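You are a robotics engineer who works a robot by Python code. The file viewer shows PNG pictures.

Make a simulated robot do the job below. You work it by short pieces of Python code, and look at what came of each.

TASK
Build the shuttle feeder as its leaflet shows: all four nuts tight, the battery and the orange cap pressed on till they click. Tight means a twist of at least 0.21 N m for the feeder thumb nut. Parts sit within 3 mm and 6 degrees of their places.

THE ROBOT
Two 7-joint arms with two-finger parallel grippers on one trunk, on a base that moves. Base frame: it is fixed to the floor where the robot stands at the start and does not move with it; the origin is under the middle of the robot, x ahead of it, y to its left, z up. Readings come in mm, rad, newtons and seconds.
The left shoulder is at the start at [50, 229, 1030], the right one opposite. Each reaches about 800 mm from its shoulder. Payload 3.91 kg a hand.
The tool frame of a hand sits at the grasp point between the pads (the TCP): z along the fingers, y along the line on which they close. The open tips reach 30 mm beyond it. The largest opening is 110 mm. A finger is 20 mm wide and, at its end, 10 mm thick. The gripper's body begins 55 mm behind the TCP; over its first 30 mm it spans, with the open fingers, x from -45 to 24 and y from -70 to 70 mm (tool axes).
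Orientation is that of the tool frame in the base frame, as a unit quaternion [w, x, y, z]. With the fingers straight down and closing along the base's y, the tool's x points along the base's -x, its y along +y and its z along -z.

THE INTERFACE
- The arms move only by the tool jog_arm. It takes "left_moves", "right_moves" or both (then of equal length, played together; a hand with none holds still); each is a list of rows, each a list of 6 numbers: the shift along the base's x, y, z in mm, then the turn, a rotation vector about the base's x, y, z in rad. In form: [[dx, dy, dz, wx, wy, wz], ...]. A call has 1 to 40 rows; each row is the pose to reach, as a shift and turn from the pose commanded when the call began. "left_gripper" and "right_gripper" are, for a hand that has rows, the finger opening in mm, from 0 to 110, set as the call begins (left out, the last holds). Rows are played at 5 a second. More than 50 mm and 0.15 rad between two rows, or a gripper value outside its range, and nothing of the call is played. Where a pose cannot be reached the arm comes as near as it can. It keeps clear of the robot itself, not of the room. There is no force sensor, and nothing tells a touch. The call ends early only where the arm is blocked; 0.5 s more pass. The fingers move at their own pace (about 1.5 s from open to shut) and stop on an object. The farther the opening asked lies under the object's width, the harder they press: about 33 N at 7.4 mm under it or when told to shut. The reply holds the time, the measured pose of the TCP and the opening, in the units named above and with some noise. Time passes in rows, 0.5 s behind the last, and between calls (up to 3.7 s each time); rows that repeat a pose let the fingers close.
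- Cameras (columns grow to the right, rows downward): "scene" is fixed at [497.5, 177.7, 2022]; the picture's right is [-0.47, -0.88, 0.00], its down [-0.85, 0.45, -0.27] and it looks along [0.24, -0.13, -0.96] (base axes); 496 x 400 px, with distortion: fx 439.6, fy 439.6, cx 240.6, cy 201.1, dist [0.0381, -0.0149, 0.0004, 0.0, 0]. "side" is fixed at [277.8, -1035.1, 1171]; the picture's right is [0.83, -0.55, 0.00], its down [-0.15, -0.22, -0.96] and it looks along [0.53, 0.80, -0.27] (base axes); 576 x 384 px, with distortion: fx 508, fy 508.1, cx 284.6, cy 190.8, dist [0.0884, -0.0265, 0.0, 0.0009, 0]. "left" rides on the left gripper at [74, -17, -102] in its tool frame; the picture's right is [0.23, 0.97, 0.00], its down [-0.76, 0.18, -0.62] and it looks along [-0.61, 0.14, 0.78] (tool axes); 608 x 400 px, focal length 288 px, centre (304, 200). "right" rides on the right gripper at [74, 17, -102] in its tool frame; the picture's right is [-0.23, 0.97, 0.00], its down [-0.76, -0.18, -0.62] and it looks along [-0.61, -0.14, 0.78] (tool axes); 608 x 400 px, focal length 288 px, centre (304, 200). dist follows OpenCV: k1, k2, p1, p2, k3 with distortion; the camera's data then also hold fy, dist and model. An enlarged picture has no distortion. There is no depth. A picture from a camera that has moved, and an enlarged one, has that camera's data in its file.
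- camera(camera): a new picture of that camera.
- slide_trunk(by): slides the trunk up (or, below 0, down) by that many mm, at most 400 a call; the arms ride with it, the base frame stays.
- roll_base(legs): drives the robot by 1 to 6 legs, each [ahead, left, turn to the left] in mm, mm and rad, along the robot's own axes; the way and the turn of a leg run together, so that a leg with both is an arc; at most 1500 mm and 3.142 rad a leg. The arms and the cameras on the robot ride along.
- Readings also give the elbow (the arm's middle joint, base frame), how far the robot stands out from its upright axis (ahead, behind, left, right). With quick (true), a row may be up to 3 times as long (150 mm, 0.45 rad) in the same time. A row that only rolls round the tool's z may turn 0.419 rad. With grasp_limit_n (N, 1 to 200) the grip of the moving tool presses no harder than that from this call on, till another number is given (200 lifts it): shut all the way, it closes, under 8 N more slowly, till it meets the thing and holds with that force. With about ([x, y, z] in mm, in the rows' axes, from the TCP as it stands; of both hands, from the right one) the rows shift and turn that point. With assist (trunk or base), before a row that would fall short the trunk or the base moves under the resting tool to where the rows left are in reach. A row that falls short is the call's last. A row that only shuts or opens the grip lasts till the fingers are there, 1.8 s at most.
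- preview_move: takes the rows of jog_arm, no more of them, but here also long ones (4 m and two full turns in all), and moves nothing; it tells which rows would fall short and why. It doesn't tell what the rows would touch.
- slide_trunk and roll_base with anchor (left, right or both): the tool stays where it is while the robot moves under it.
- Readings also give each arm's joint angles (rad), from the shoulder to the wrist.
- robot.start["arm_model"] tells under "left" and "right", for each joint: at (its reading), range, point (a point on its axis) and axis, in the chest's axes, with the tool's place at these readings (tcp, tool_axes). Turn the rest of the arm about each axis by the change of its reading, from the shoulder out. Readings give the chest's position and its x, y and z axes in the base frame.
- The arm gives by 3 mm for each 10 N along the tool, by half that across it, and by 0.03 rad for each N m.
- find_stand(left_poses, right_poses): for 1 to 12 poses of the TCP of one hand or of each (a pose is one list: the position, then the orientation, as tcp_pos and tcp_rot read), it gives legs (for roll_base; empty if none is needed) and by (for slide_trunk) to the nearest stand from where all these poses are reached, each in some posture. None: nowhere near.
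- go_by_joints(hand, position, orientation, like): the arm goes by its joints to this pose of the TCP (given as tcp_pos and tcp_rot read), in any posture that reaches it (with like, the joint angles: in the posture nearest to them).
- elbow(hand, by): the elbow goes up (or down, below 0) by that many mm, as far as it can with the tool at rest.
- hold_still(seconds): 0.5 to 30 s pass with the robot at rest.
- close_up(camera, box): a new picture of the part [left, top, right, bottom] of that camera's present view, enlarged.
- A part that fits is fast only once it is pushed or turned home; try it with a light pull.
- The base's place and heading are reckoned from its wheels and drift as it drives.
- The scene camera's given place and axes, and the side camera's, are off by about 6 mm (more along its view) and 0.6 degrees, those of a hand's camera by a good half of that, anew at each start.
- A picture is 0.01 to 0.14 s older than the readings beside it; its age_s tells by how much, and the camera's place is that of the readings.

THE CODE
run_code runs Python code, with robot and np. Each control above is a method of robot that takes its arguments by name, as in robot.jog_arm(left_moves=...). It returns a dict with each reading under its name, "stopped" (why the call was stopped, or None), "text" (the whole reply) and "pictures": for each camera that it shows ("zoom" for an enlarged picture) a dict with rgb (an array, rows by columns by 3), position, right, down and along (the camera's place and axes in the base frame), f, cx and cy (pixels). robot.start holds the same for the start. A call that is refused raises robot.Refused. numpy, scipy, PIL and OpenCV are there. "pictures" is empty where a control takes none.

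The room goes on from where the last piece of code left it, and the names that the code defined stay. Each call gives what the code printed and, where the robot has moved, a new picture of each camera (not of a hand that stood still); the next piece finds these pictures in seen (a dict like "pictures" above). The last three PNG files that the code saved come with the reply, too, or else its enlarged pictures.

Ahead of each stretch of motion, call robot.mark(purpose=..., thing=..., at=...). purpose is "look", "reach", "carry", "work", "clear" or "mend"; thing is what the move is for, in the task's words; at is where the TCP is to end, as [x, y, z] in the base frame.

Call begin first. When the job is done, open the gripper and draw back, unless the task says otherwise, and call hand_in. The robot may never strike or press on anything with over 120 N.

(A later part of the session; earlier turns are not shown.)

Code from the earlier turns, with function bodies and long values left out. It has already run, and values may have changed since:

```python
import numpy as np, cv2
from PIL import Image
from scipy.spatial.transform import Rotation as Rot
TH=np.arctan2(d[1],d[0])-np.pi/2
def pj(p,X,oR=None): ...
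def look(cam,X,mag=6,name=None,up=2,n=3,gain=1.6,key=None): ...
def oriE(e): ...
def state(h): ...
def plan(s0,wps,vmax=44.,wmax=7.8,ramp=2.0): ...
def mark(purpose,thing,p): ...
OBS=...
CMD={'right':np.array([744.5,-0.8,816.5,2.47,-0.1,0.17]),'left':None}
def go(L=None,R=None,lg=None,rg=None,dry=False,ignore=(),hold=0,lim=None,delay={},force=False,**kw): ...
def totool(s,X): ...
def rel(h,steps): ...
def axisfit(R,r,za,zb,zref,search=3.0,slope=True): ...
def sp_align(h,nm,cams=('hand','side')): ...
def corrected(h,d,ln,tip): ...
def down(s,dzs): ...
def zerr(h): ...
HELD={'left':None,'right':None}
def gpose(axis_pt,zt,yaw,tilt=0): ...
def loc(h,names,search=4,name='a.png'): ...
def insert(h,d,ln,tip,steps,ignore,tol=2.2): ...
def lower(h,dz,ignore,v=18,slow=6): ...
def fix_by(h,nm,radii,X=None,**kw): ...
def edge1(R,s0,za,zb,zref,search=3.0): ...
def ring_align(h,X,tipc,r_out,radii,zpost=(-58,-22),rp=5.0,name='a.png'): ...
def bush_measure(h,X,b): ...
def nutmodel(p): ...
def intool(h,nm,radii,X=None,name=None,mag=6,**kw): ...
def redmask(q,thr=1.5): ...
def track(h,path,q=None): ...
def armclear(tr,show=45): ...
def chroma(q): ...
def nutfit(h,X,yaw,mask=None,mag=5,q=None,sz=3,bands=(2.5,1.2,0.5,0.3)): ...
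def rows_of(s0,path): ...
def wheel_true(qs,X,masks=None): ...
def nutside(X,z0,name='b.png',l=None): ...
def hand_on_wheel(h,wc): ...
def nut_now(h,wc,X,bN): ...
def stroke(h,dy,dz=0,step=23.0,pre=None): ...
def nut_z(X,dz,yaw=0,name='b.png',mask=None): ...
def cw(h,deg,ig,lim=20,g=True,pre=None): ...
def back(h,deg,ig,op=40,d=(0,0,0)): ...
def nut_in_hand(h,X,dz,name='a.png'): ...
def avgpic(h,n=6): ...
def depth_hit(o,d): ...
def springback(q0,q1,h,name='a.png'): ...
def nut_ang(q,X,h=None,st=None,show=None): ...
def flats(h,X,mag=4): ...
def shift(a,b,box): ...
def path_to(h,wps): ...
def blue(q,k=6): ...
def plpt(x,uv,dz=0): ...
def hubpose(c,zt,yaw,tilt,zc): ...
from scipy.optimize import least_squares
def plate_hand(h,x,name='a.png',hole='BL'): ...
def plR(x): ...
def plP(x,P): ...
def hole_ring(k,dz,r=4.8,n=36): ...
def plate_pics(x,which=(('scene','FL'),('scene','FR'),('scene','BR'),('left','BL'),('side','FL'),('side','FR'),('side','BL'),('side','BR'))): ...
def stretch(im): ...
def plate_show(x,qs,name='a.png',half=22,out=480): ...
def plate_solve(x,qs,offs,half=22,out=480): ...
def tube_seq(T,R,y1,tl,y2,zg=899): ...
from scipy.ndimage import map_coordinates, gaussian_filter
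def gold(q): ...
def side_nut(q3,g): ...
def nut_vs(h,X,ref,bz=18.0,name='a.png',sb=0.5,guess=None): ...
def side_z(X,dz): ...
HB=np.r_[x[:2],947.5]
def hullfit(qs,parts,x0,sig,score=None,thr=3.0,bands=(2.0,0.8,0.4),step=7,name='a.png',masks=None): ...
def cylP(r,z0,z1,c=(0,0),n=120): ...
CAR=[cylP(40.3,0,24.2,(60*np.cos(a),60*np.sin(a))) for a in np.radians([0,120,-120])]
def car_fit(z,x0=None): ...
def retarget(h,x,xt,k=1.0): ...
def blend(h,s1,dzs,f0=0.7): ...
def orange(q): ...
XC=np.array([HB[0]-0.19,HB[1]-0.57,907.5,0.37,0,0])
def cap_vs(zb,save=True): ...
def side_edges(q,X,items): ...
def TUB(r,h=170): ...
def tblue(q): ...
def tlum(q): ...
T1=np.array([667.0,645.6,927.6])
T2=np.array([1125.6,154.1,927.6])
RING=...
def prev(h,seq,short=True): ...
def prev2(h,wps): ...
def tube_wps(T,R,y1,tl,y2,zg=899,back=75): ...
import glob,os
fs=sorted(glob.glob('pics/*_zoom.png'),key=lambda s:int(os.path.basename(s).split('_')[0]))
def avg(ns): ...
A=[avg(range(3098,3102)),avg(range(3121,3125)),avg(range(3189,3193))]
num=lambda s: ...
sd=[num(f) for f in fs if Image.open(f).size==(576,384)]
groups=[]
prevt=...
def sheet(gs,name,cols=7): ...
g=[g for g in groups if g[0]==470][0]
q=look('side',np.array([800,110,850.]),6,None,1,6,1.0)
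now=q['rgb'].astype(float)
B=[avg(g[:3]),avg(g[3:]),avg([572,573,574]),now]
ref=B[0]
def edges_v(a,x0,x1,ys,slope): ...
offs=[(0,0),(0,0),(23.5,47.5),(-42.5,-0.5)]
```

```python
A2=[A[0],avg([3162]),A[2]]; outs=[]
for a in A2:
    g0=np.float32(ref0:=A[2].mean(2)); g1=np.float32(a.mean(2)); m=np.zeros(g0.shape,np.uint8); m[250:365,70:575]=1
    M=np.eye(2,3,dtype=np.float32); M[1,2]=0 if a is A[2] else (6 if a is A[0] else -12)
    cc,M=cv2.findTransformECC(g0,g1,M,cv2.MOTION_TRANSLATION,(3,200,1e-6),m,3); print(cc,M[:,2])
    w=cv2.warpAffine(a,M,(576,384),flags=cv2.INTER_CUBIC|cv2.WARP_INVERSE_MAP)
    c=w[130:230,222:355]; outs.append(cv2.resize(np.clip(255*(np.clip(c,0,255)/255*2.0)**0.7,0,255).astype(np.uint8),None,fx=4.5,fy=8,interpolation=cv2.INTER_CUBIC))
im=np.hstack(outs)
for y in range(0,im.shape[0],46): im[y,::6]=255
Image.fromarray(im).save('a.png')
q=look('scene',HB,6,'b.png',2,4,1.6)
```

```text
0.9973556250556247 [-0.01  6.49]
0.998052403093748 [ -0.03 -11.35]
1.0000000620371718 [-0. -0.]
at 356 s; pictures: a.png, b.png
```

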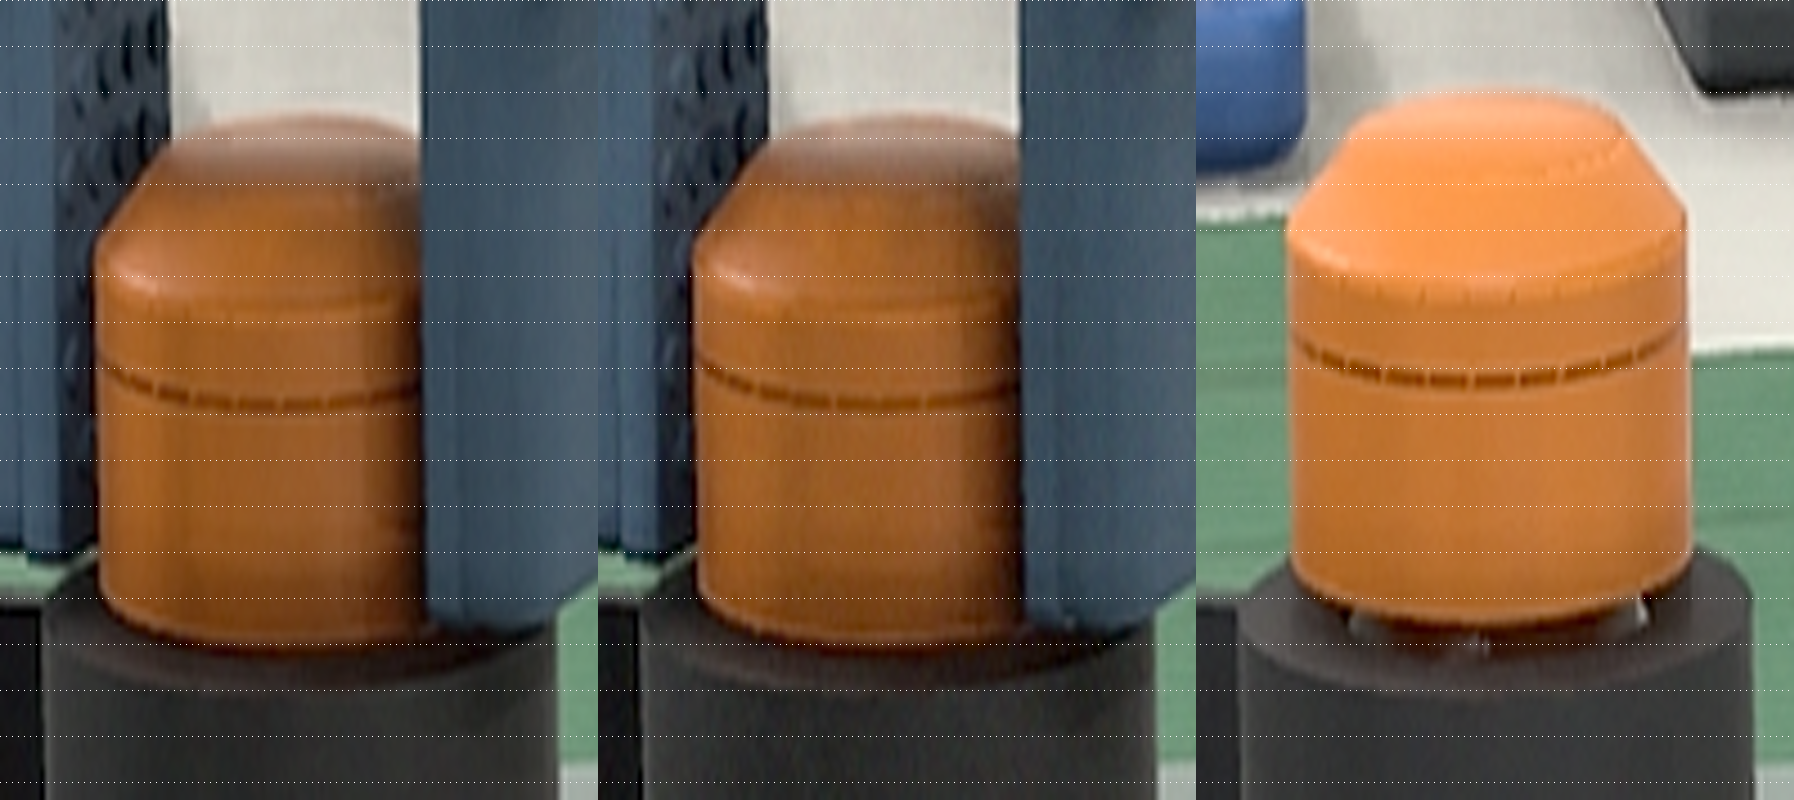

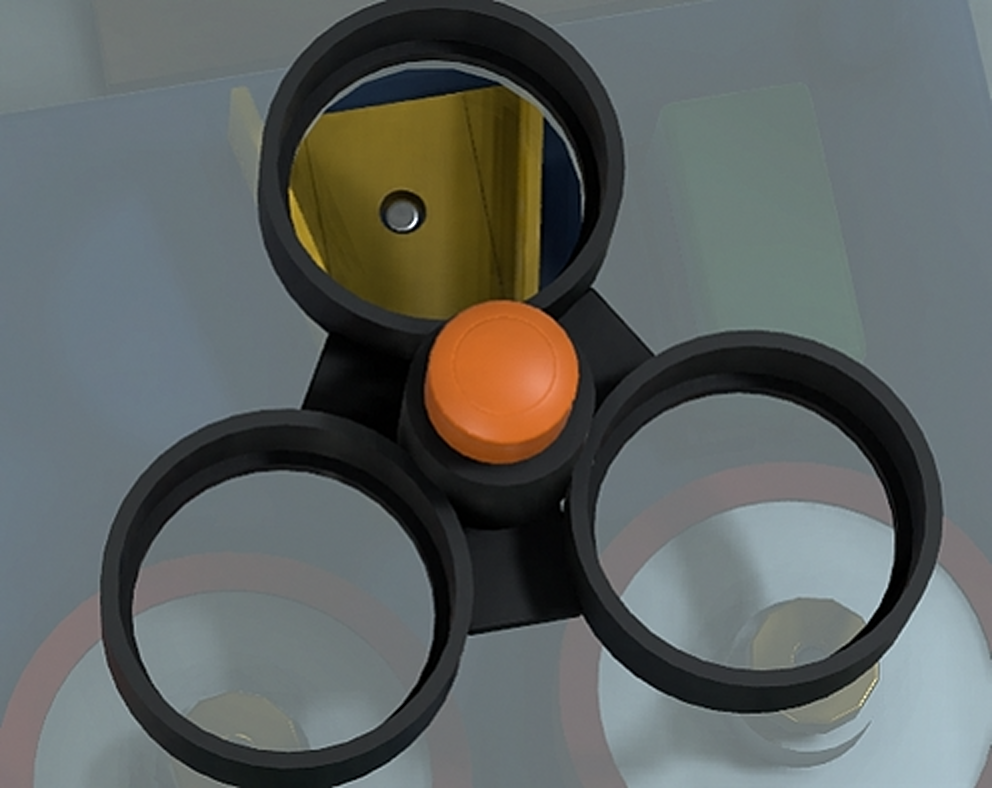

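```python
def tabs(q):
    a=q['rgb'].astype(float); return -400*(a[...,2]-a[...,0])/(a[...,2]+a[...,0]+1)
def tube_hand(h,T,name='a.png',mag=1.6,zc=890,sig=(3,3,2,0,0,0)):
    st=state(h); q=look(h,np.r_[T[:2],zc],mag,None,2,3,1.2)
    x=hullfit([q],TUB(36),[*T[:2],757.6,0,0,0],list(sig),score=tabs,thr=3,bands=(4,2,1),name=name)
    return x,st
xt2,st=tube_hand('right',T2); print(xt2,st,'grasp point in tool',totool(st,np.r_[xt2[:2],xt2[2]+141.4]))
xt1,stl=tube_hand('left',T1,'b.png',1.4,900); print(xt1,stl,'grasp point in tool',totool(stl,np.r_[xt1[:2],xt1[2]+141.4]))
```

```text
n 199 median -0.02 mad 0.091
[1126.05  153.74  759.03    0.      0.      0.  ] [1070.5   139.81  956.1    15.35   44.92   -0.33] grasp point in tool [-1.24 -0.8  79.85]
  n 175 median -0.0 mad 0.151
[665.66 644.67 757.08   0.     0.     0.  ] [650.56 674.32 968.76 -59.93  24.78  -0.25] grasp point in tool [-0.71 -1.45 77.75]
at 356 s; pictures: a.png, b.png
```

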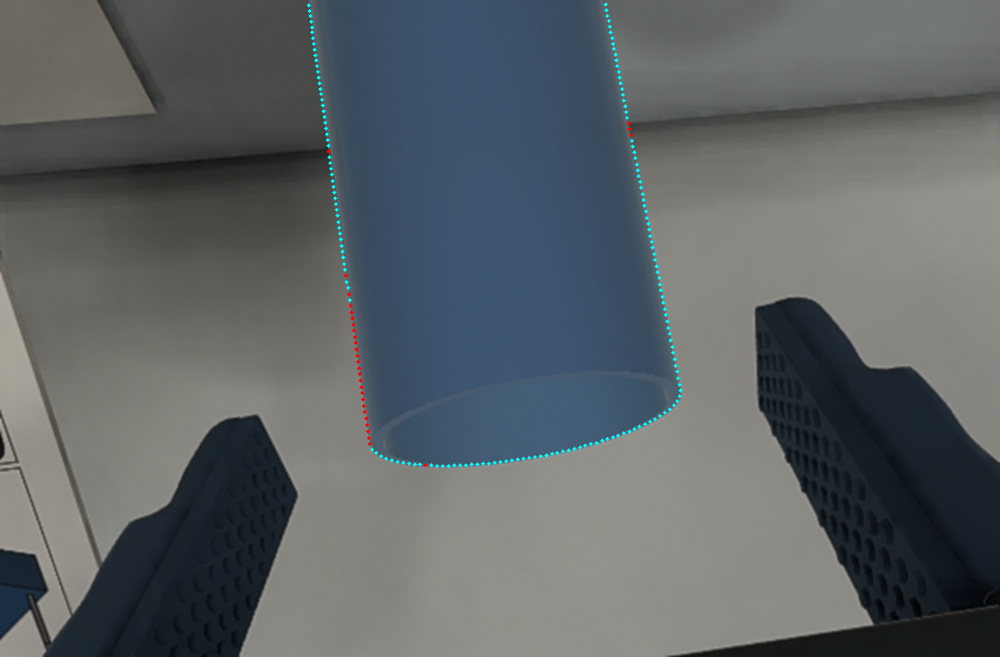

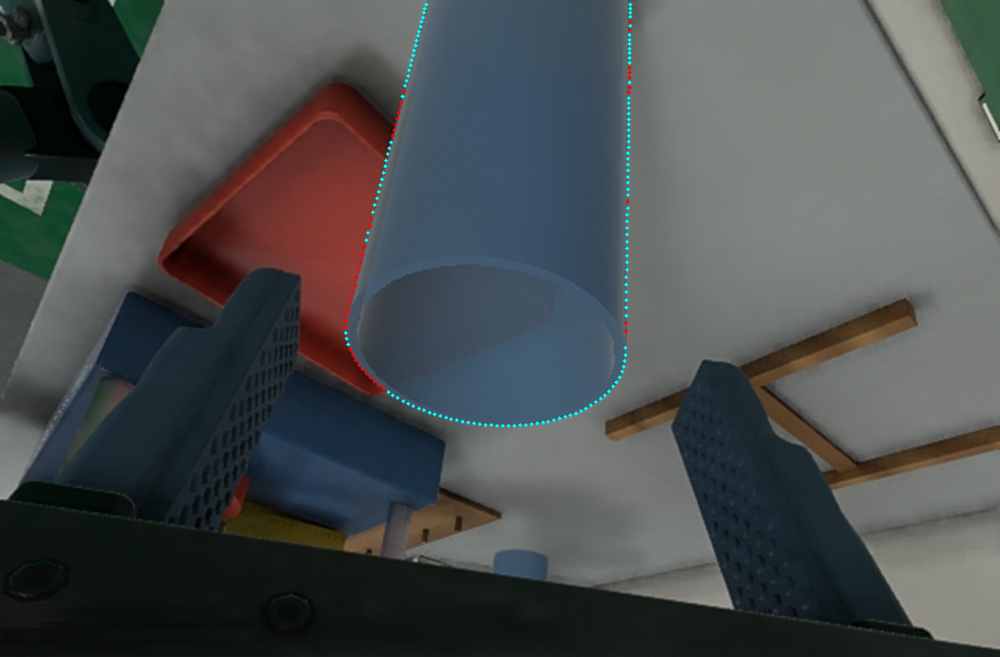

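```python
G2=np.array([1124.2,153.4,899.0])
WL=[([664,640,1012],-60,22,0,dict(r=25)),([728,225,1030],-60,2,0,dict(r=30)),([733.5,189.5,1008],-60,0,0)]
PL=plan(CMD['left'],WL); PL=np.vstack([PL]+[PL[-1]+[0,0,dz,0,0,0] for dz in (-6,-10,-13,-16,-19)]); print(PL.round(0))
WR=[(G2,15,45,0,dict(v=20))]
print(plan(CMD['right'],WR).round(0))
r=go(L=PL,R=WR,lg=0,dry=True,ignore=['cap','T2'])
print(armclear(track('left',PL)))
```

```text
[[ 653.  668.  978.  -60.   24.    0.]
 [ 661.  648. 1001.  -60.   23.    0.]
 [ 669.  609. 1013.  -60.   20.    0.]
 [ 675.  566. 1015.  -60.   18.    0.]
 [ 682.  524. 1017.  -60.   16.    0.]
 [ 688.  481. 1019.  -60.   14.    0.]
 [ 695.  439. 1021.  -60.   12.    0.]
 [ 702.  396. 1023.  -60.   10.    0.]
 [ 708.  354. 1024.  -60.    8.    0.]
 [ 715.  311. 1026.  -60.    6.    0.]
 [ 721.  269. 1028.  -60.    4.    0.]
 [ 728.  227. 1026.  -60.    2.    0.]
 [ 732.  198. 1013.  -60.    0.    0.]
 [ 734.  190. 1008.  -60.    0.    0.]
 [ 734.  190. 1002.  -60.    0.    0.]
 [ 734.  190.  998.  -60.    0.    0.]
 [ 734.  190.  995.  -60.    0.    0.]
 [ 734.  190.  992.  -60.    0.    0.]
 [ 734.  190.  989.  -60.    0.    0.]]
[[1076.  141.  948.   15.   45.    0.]
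 [1090.  145.  934.   15.   45.    0.]
 [1103.  148.  920.   15.   45.    0.]
 [1117.  152.  906.   15.   45.    0.]
 [1124.  153.  899.   15.   45.    0.]]
left 19 rows; near: {'finger/T1': (10.7, 0.0), 'finger/hub': (11.5, 19.0), 'finger/pin': (0.5, 19.0), 'finger/CH': (11.5, 19.0)}
right 5 rows; near: {}
{}
at 356 s; pictures: scene, side
```

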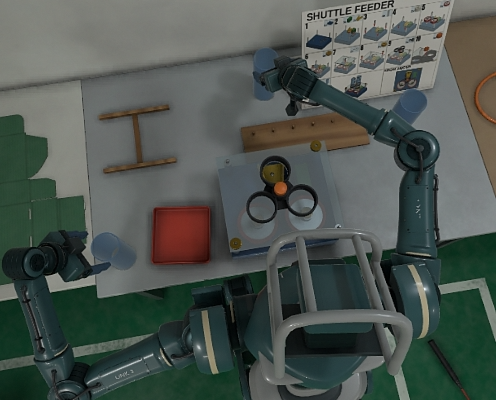

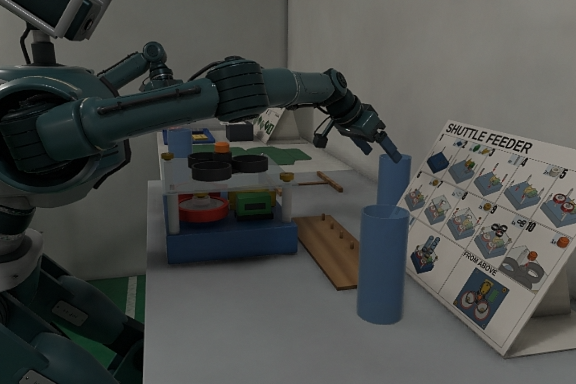

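```python
mark('mend','orange cap',[733.5,189.5,998])
r=go(L=PL,R=WR,lg=0,ignore=['cap','T2','pin','hub','CH'])
print('zerr left',zerr('left'))
def capcmp(name='a.png'):
    q=look('side',HB+[0,0,5],6,None,1,4,1.0); cur=q['rgb'].astype(float); outs=[]
    for a,d in ((A[0],6),(A[2],0),(cur,0)):
        g0=np.float32(A[2].mean(2)); g1=np.float32(a.mean(2)); m=np.zeros(g0.shape,np.uint8); m[250:365,70:575]=1
        M=np.eye(2,3,dtype=np.float32); M[1,2]=d
        cc,M=cv2.findTransformECC(g0,g1,M,cv2.MOTION_TRANSLATION,(3,200,1e-6),m,3)
        w=cv2.warpAffine(a,M,(576,384),flags=cv2.INTER_CUBIC|cv2.WARP_INVERSE_MAP)
        G=w[...,0]; p=G[170:190,280:296].mean(1); k=p.argmin(); y=170+k+0.5*(p[k-1]-p[k+1])/(p[k-1]-2*p[k]+p[k+1]); print(round(cc,4),M[:,2],'seam row',round(y,2))
        c=w[110:230,222:355]; outs.append(cv2.resize(np.clip(255*(np.clip(c,0,255)/255*2.0)**0.7,0,255).astype(np.uint8),None,fx=4,fy=5,interpolation=cv2.INTER_CUBIC))
    im=np.hstack(outs)
    for y in range(0,im.shape[0],29): im[y,::6]=255
    Image.fromarray(im).save(name)
capcmp()
```

```text
left 19 rows; near: {'finger/T1': (10.7, 0.0)}
right 5 rows; near: {}
left at [734.54 188.73 999.25 -59.69   0.28   0.29] err [ 1.04 -0.77 10.25  0.31  0.28  0.29] tcp err [-0.33 -0.34 10.28] w 0.2 q [ 2.09  0.28 -1.61  1.78  2.07 -1.57  0.45] elbow [ 694.  486. 1180.]
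right at [1126.37  154.36  899.1    15.09   44.98   -0.14] err [ 2.17  0.96  0.1   0.09 -0.02 -0.14] tcp err [2.69 1.01 0.48] w 90.4 q [ 1.65  0.04 -1.79  0.65 -1.69  0.78 -2.66] elbow [ 745.  -28. 1048.]
t 360.6 stopped None chest [ 380.83  191.36 1029.6 ]
zerr left 10.263424706174078
0.9974 [-0.01  6.49] seam row 180.24
1.0 [-0. -0.] seam row 177.15
0.9998 [ 0. -0.] seam row 180.49
at 361 s; pictures: scene, right, left, side, a.png
```

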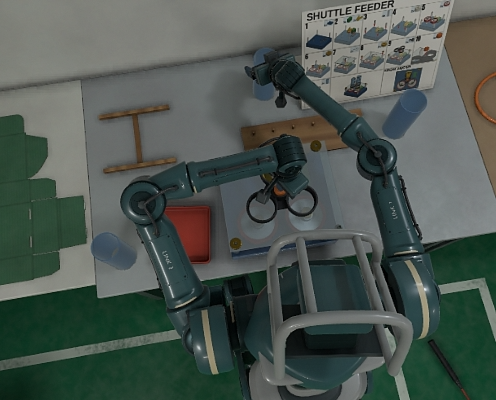

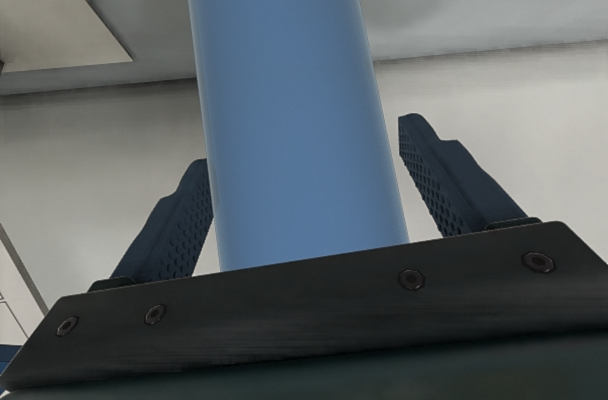

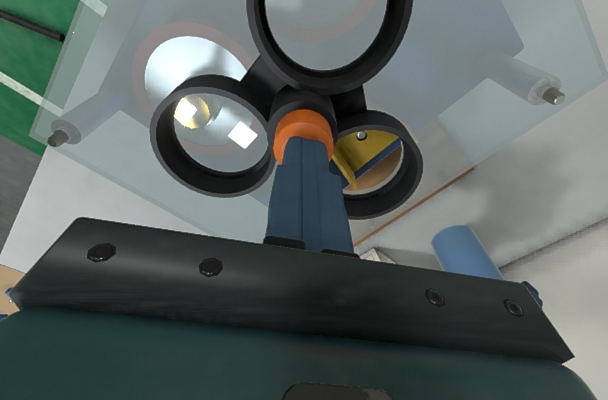

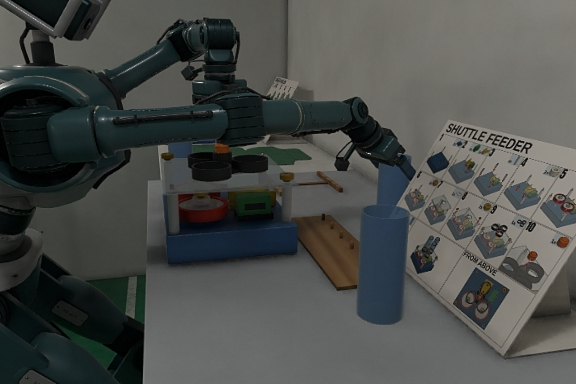

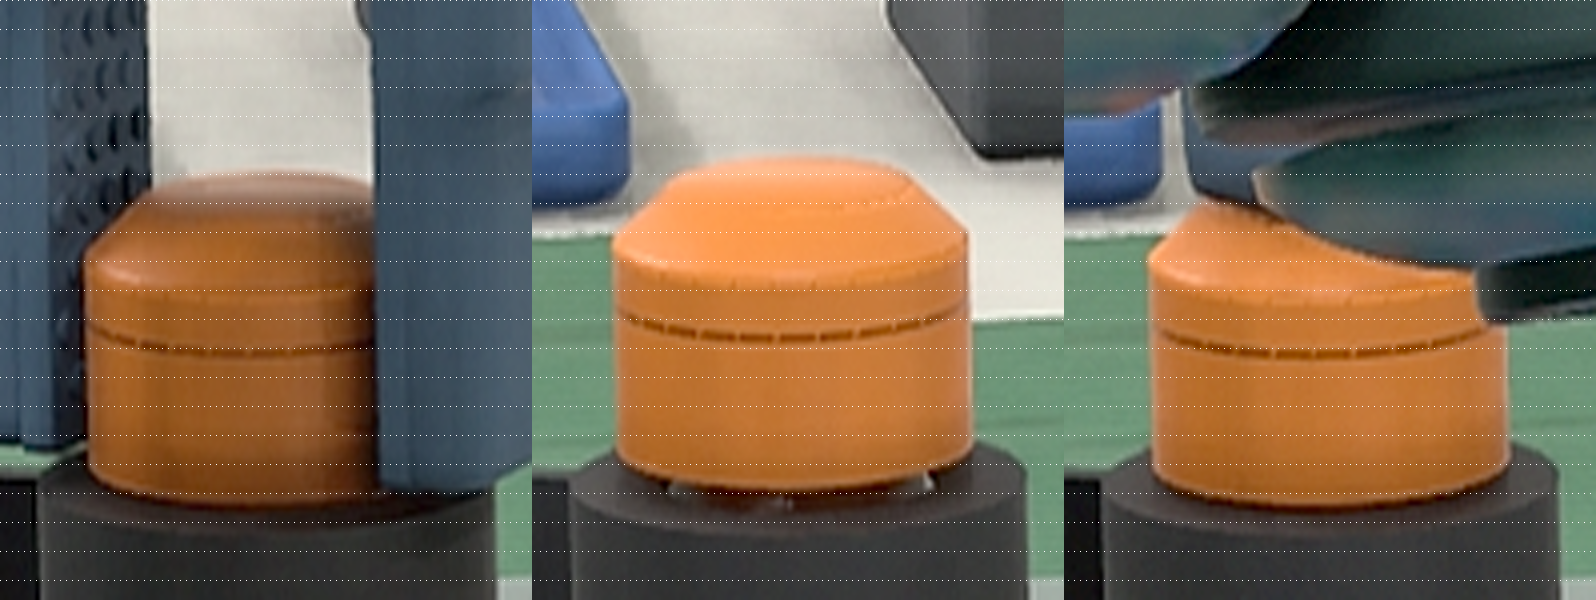

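```python
mark('reach','far blue tube',G2)
PL=rel('left',[(0,0,7),(0,0,16),(0,1,26),(-1,4,34),(-1.5,7,38)]); PR=rel('right',[(0,0,0)]*5)
r=go(L=PL,R=PR,rg=0,lim=20,ignore=['cap','T2','pin','hub','CH'])
capcmp()
```

```text
left 5 rows; near: {}
right 5 rows; near: {}
left at [ 733.    196.05 1026.09  -60.22    0.08   -0.05] err [ 1.   -0.45 -0.91 -0.22  0.08 -0.05] tcp err [ 0.4  -0.42  1.18] w 0.2 q [ 2.13  0.29 -1.58  1.75  2.12 -1.62  0.42] elbow [ 689.  492. 1193.]
right at [1126.78  154.78  899.43   15.08   45.     -0.08] err [ 2.58  1.38  0.43  0.08 -0.   -0.08] tcp err [2.85 1.16 0.68] w 72.0 q [ 1.65  0.04 -1.79  0.65 -1.69  0.77 -2.66] elbow [ 741.  -30. 1051.]
t 361.9 stopped None chest [ 383.11  191.82 1031.3 ]
0.9974 [-0.01  6.49] seam row 180.24
1.0 [-0. -0.] seam row 177.15
0.9998 [ 0.01 -0.  ] seam row 180.51
at 362 s; pictures: scene, right, left, side, a.png
```

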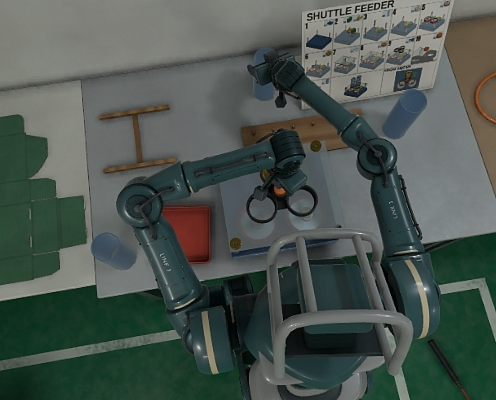

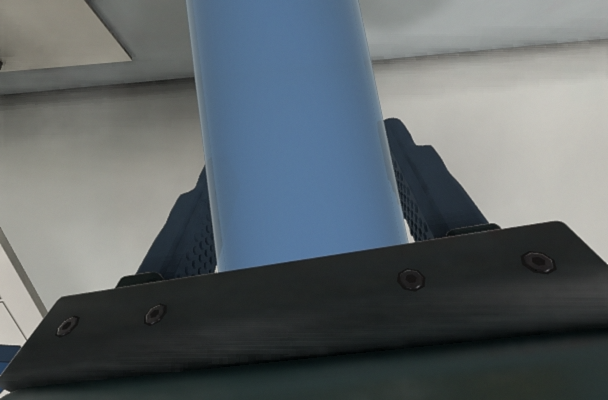

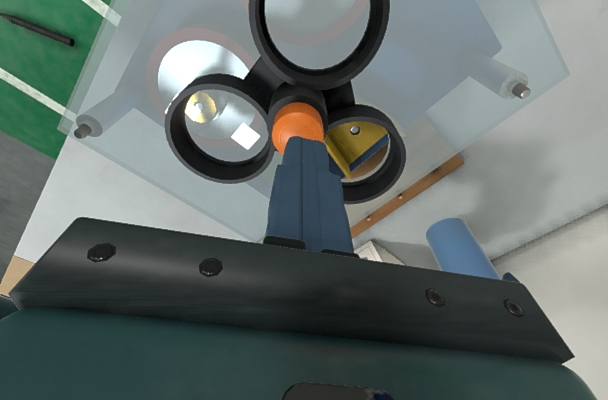

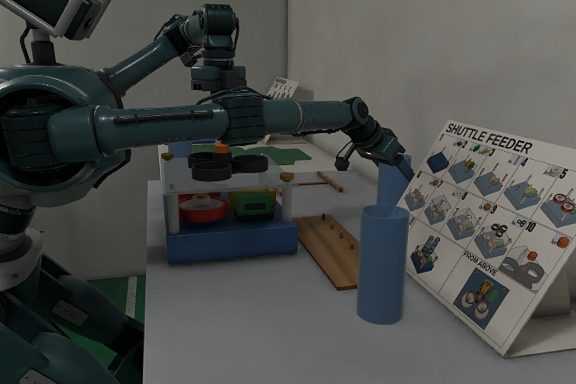

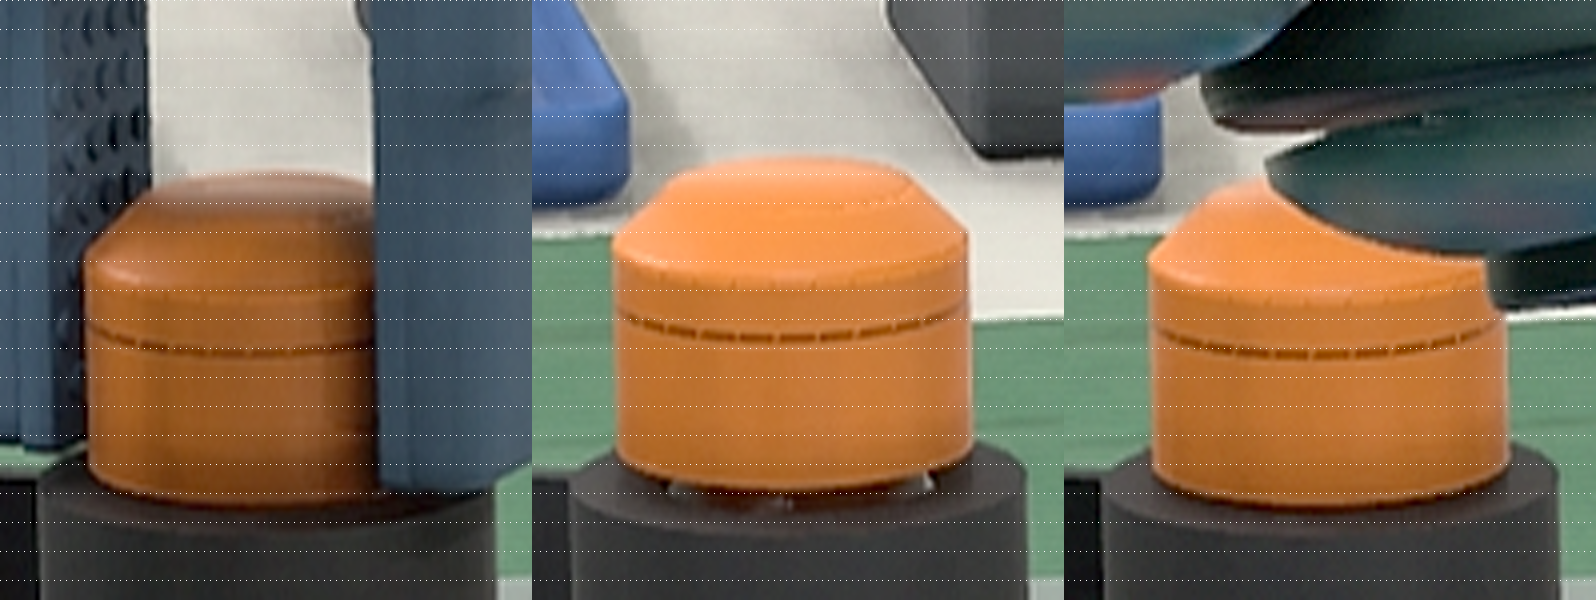

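```python
def prevs(h,seq):
    rows=rows_of(CMD[h],np.array(seq,float))
    t=robot.preview_move(**{h+'_moves':[list(map(float,r)) for r in rows]})['text']
    return 'ok' if 'every row is in reach' in t else t[22:150]
for tl in (15,20,25):
    for y2 in (-15,-30,-45,-60):
        seq=[[*T1[:2],1010,-60,tl,0],[*T1[:2],899,-60,tl,0],[*T1[:2],960,-60,tl,0],[*(0.4*T1[:2]+0.6*RING['L']),1086,0.5*(y2-60),tl,0],[*RING['L'],1083,y2,tl,0],[*RING['L'],1053,y2,tl,0]]
        print('T1',tl,y2,prevs('left',seq))
q=look('left',np.r_[RING['R'],931.7],4.2,None,2,5,3.0); st=state('left')
Image.fromarray(q['rgb']).save('a.png')
qs=look('scene',np.r_[RING['R'],931.7],6,None,2,6,3.0); Image.fromarray(qs['rgb']).save('b.png')
```

```text
T1 15 -15 ok
T1 15 -30 ok
T1 15 -45 ok
T1 15 -60 ok
T1 20 -15 ok
T1 20 -30 ok
T1 20 -45 ok
T1 20 -60 ok
T1 25 -15 ok
T1 25 -30 ok
T1 25 -45 ok
T1 25 -60 ok
at 362 s; pictures: scene, side, a.png, b.png
```

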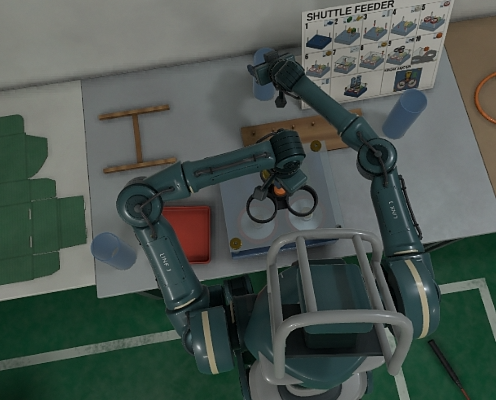

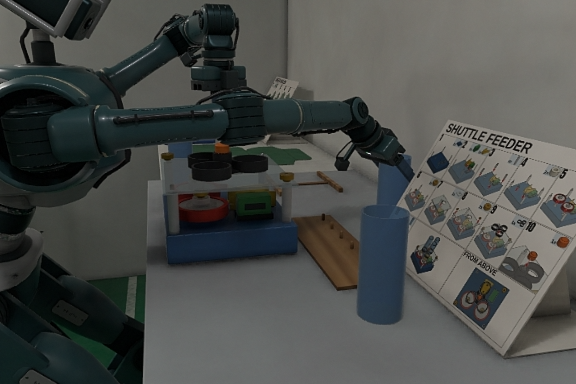

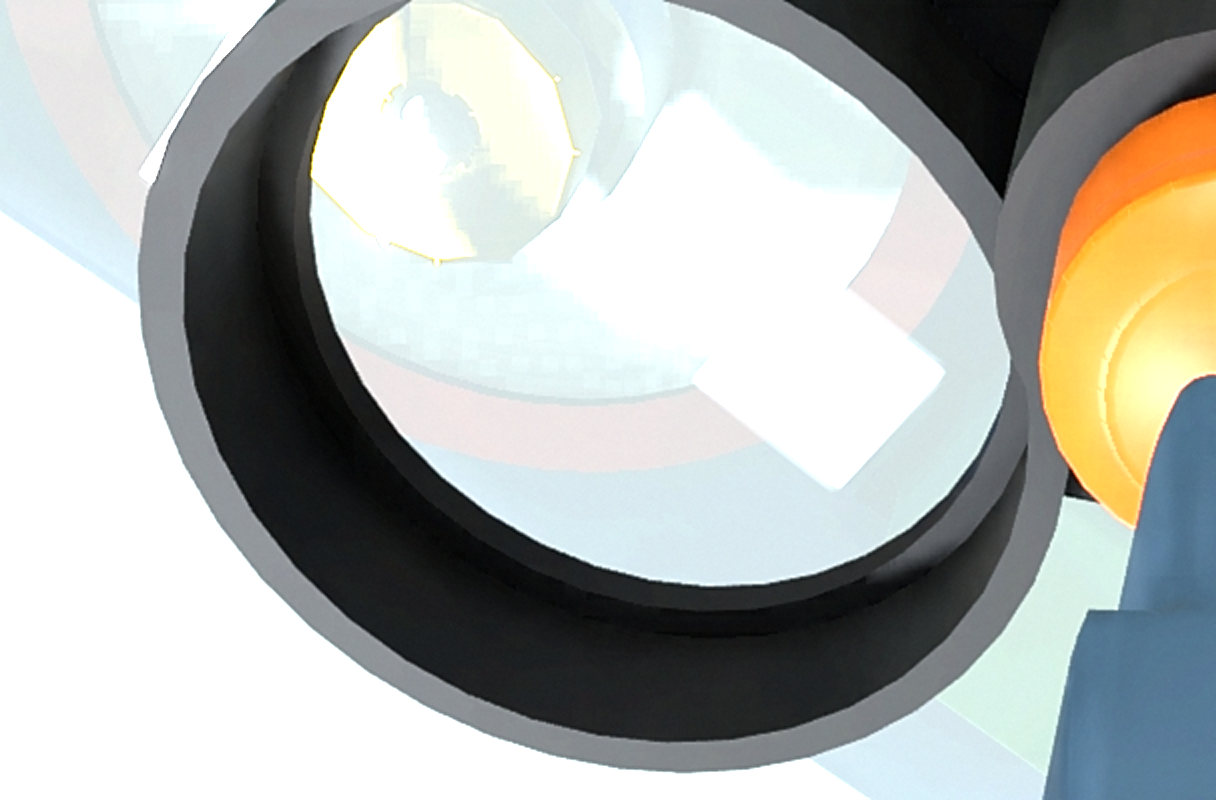

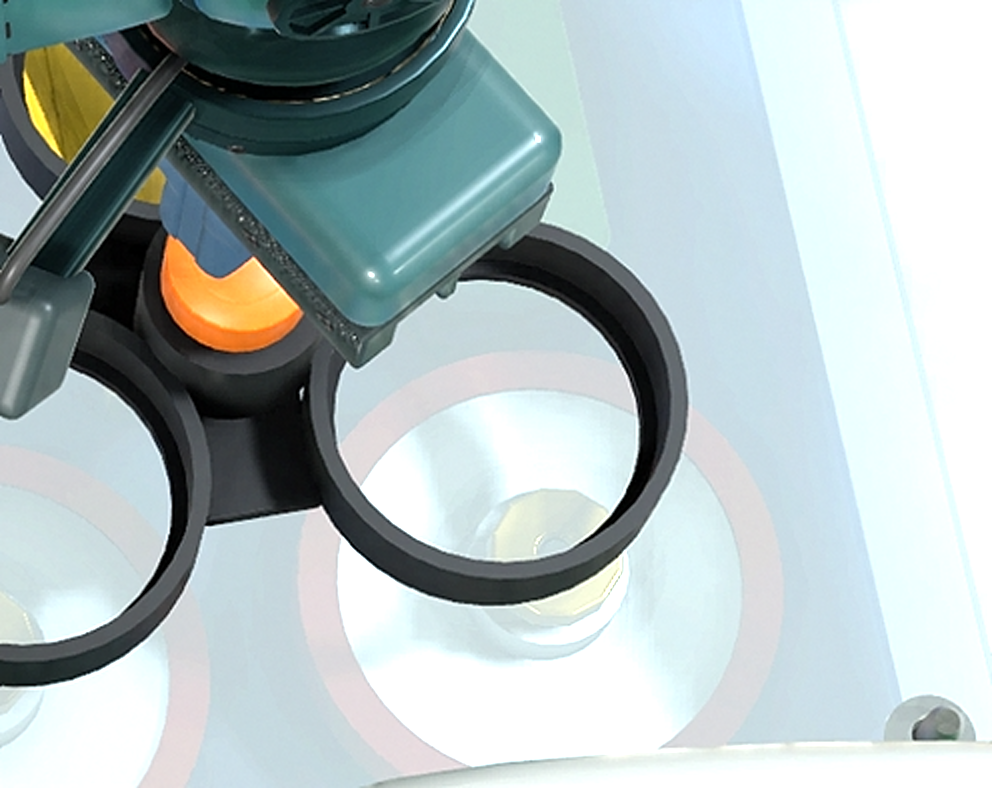

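```python
q=look('left',HB,1.5,None,2,5,1.2); xa=hullfit([q],CAR,XC,[3,3,3,0.5,0.3,0.3],thr=8,bands=(3,1,0.5),name='a.png'); print(xa-XC)
def radial(q,x,c,z,rs,angs):
    G=gaussian_filter(np.sqrt(q['rgb'].astype(float).mean(2)),0.8); out=[]
    for a in angs:
        P=np.c_[c[0]+rs*np.cos(np.radians(a)),c[1]+rs*np.sin(np.radians(a)),np.full(len(rs),z)]; uv=pj(q,plP(x,P))
        out.append(map_coordinates(G,uv[:,::-1].T,order=1,cval=np.nan))
    return np.array(out)
for ang in (-120,120,0):
    c=60*np.array([np.cos(np.radians(ang)),np.sin(np.radians(ang))]); qq=look('left',plP(xa,np.array([[*c,24.2]]))[0],3.0,None,2,5,1.2)
    rs=np.arange(35.0,38.5,0.02); angs=np.arange(0,360,3); p=radial(qq,xa,c,24.2,rs,angs); g=abs(np.gradient(p,axis=1)); ok=np.isfinite(g).all(1); g=np.nan_to_num(g); k=g.argmax(1); ok&=g.max(1)>0.03
    A_=np.c_[np.ones(ok.sum()),np.cos(np.radians(angs[ok])),np.sin(np.radians(angs[ok]))]; r_=least_squares(lambda y:A_@y-rs[k][ok],[36.7,0,0],loss='cauchy',f_scale=0.1); print(ang,ok.sum(),r_.x,np.percentile(r_.fun,[10,50,90]))
XC2=car_fit(907.5,XC); print(XC2-XC)
```

```text
n 253 median -0.01 mad 0.054
[ 0.28 -0.68 -1.54 -0.06  0.1   0.1 ]
-120 120 [36.7   0.08  0.12] [-0.1   0.    0.13]
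120 64 [36.68  0.11  0.09] [-0.08  0.    0.06]
0 75 [36.78  0.15 -0.01] [-0.1   0.    0.12]
  n 182 median -0.04 mad 0.076
  n 205 median 0.02 mad 0.079
carousel [ -0.1   -0.64 907.04   0.35  -0.18  -0.36]
[ 0.09 -0.07 -0.46 -0.02 -0.18 -0.36]
at 362 s; pictures: a.png
```

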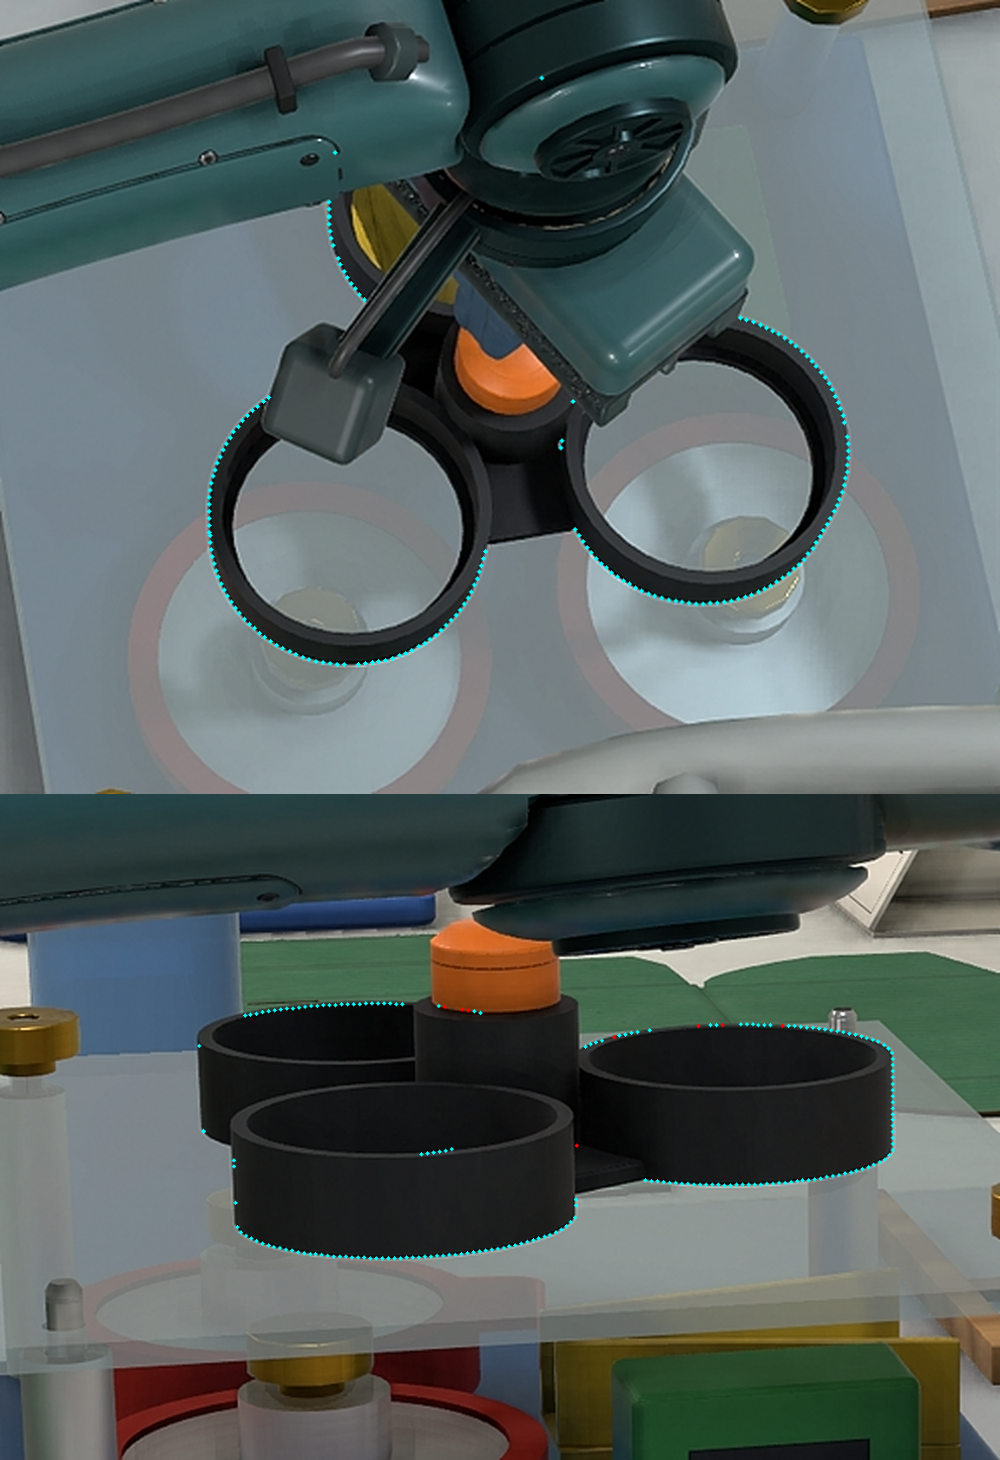

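```python
RT=36.25
st=state('right'); bT=totool(st,np.r_[T2[:2],757.6]); axT=oriE(st[3:]).T@np.array([0,0,1.]); print(bT,axT)
HELD['right']=np.array([totool(st,p) for p in np.vstack([cylP(RT,z,z+42,T2[:2],16) for z in (757.6,842,885.6)])]); OBS.pop('T2')
WR=[([1124,153.5,965],17,45,0,dict(r=45)),([935,178,1101],42,45,0,dict(r=60)),([794,189,1098],60,45,0,dict(r=14)),([791.9,189,1077.5],60,45,0,dict(v=12))]
WL=[([720,325,1048],-60,15,0)]
print(plan(CMD['right'],WR).round(0))
r=go(L=WL,R=WR,lg=90,dry=True,ignore=['table'])
print(armclear(track('right',plan(CMD['right'],WR))))
```

```text
Traceback (most recent call last):
  File "code205", line 2, in <module>
    st=state('right'); bT=totool(st,np.r_[T2[:2],757.6]); axT=oriE(st[3:]).T@np.array([0,0,1.]); print(bT,axT)
  File "code12", line 61, in toT
    def toT(X): return np.asarray(X)@RT
                       ~~~~~~~~~~~~~^~~
ValueError: matmul: Input operand 1 does not have enough dimensions (has 0, gufunc core with signature (n?,k),(k,m?)->(n?,m?) requires 1)
at 362 s; pictures: none, as the robot has not moved
```

```python
import linecache
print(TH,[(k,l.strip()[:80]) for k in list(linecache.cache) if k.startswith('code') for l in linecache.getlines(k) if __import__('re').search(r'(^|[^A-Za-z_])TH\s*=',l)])
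RT=Rot.from_euler('z',TH).as_matrix(); print(state('right'),state('left'))
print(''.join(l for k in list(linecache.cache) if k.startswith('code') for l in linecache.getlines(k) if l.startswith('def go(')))
TUBR=36.25
st=state('right'); bT=totool(st,np.r_[T2[:2],757.6]); print(bT)
HELD['right']=np.array([totool(st,p) for p in np.vstack([cylP(TUBR,z,z+42,T2[:2],16) for z in (757.6,842,885.6)])]); OBS.pop('T2',None)
WR=[([1124,153.5,965],17,45,0,dict(r=45)),([935,178,1101],42,45,0,dict(r=60)),([794,189,1098],60,45,0,dict(r=14)),([791.9,189,1077.5],60,45,0,dict(v=12))]
WL=[([720,325,1048],-60,15,0)]
print(plan(CMD['right'],WR).round(0))
r=go(L=WL,R=WR,lg=90,dry=True,ignore=['table'])
print(armclear(track('right',plan(CMD['right'],WR))))
```

```text
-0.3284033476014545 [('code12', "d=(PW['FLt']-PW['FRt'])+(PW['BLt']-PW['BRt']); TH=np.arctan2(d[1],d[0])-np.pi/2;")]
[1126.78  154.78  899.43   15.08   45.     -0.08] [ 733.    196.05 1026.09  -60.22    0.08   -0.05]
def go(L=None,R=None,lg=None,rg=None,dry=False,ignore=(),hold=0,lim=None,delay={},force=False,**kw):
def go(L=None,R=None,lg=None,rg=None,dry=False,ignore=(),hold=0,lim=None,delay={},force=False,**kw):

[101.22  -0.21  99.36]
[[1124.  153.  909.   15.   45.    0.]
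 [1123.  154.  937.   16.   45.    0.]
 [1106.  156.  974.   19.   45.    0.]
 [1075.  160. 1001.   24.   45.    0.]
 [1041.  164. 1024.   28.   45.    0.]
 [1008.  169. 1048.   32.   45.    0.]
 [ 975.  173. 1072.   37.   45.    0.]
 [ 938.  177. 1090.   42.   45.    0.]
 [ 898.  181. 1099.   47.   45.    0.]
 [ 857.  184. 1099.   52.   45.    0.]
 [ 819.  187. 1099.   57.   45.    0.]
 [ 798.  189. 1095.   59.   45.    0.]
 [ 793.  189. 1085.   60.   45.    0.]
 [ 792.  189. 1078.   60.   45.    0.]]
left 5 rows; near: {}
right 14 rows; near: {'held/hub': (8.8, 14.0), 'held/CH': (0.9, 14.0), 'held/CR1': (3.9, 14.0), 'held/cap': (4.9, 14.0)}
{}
at 362 s; pictures: scene, side
```

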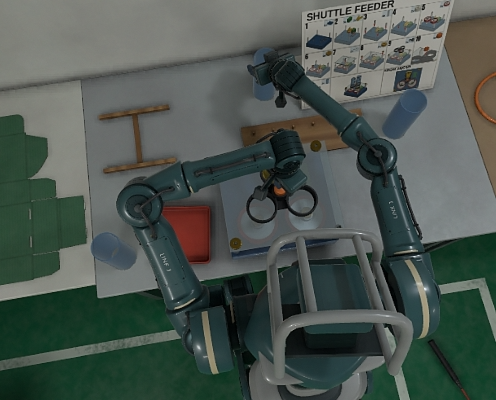

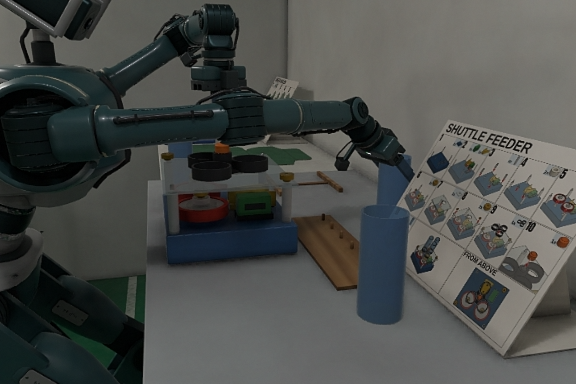

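```python
WR=[([1124,153.5,965],17,45,0,dict(r=45)),([935,178,1101],42,45,0,dict(r=60)),([795,190,1098],60,45,0,dict(r=14)),([793,190,1077.5],60,45,0,dict(v=12))]
mark('carry','far blue tube',[792.5,190,1053])
r=go(L=WL,R=WR,lg=90,ignore=['table'])
RF=np.r_[RING['far'],931.7]
qs=look('scene',RF+[0,0,50],6,'a.png',2,5,1.8); qd=look('side',RF+[0,0,15],6,'b.png',2,5,1.8); ql=look('left',RF+[0,0,5],4,'c.png',2,4,1.3)
```

```text
left 5 rows; near: {}
right 14 rows; near: {'held/hub': (9.9, 14.0), 'held/CH': (1.9, 14.0), 'held/CR1': (3.9, 14.0), 'held/cap': (5.9, 14.0)}
left at [ 720.49  324.87 1047.48  -59.8    14.8     0.21] err [ 0.49 -0.13 -0.52  0.2  -0.2   0.21] tcp err [ 1.48 -1.05 -0.38] w 89.9 q [ 2.13  0.86 -1.47  2.1   2.09 -1.57  0.28] elbow [ 616.  644. 1146.]
right at [ 796.38  189.98 1078.48   60.06   45.      0.09] err [ 3.38 -0.02  0.98  0.06  0.    0.09] tcp err [3.78 1.21 1.28] w 72.0 q [ 2.02  0.65 -1.46  1.97 -1.37  1.03 -2.75] elbow [ 668. -212. 1143.]
t 365.2 stopped None chest [ 381.9   191.93 1029.3 ]
at 365 s; pictures: scene, right, left, side, a.png, b.png, c.png
```

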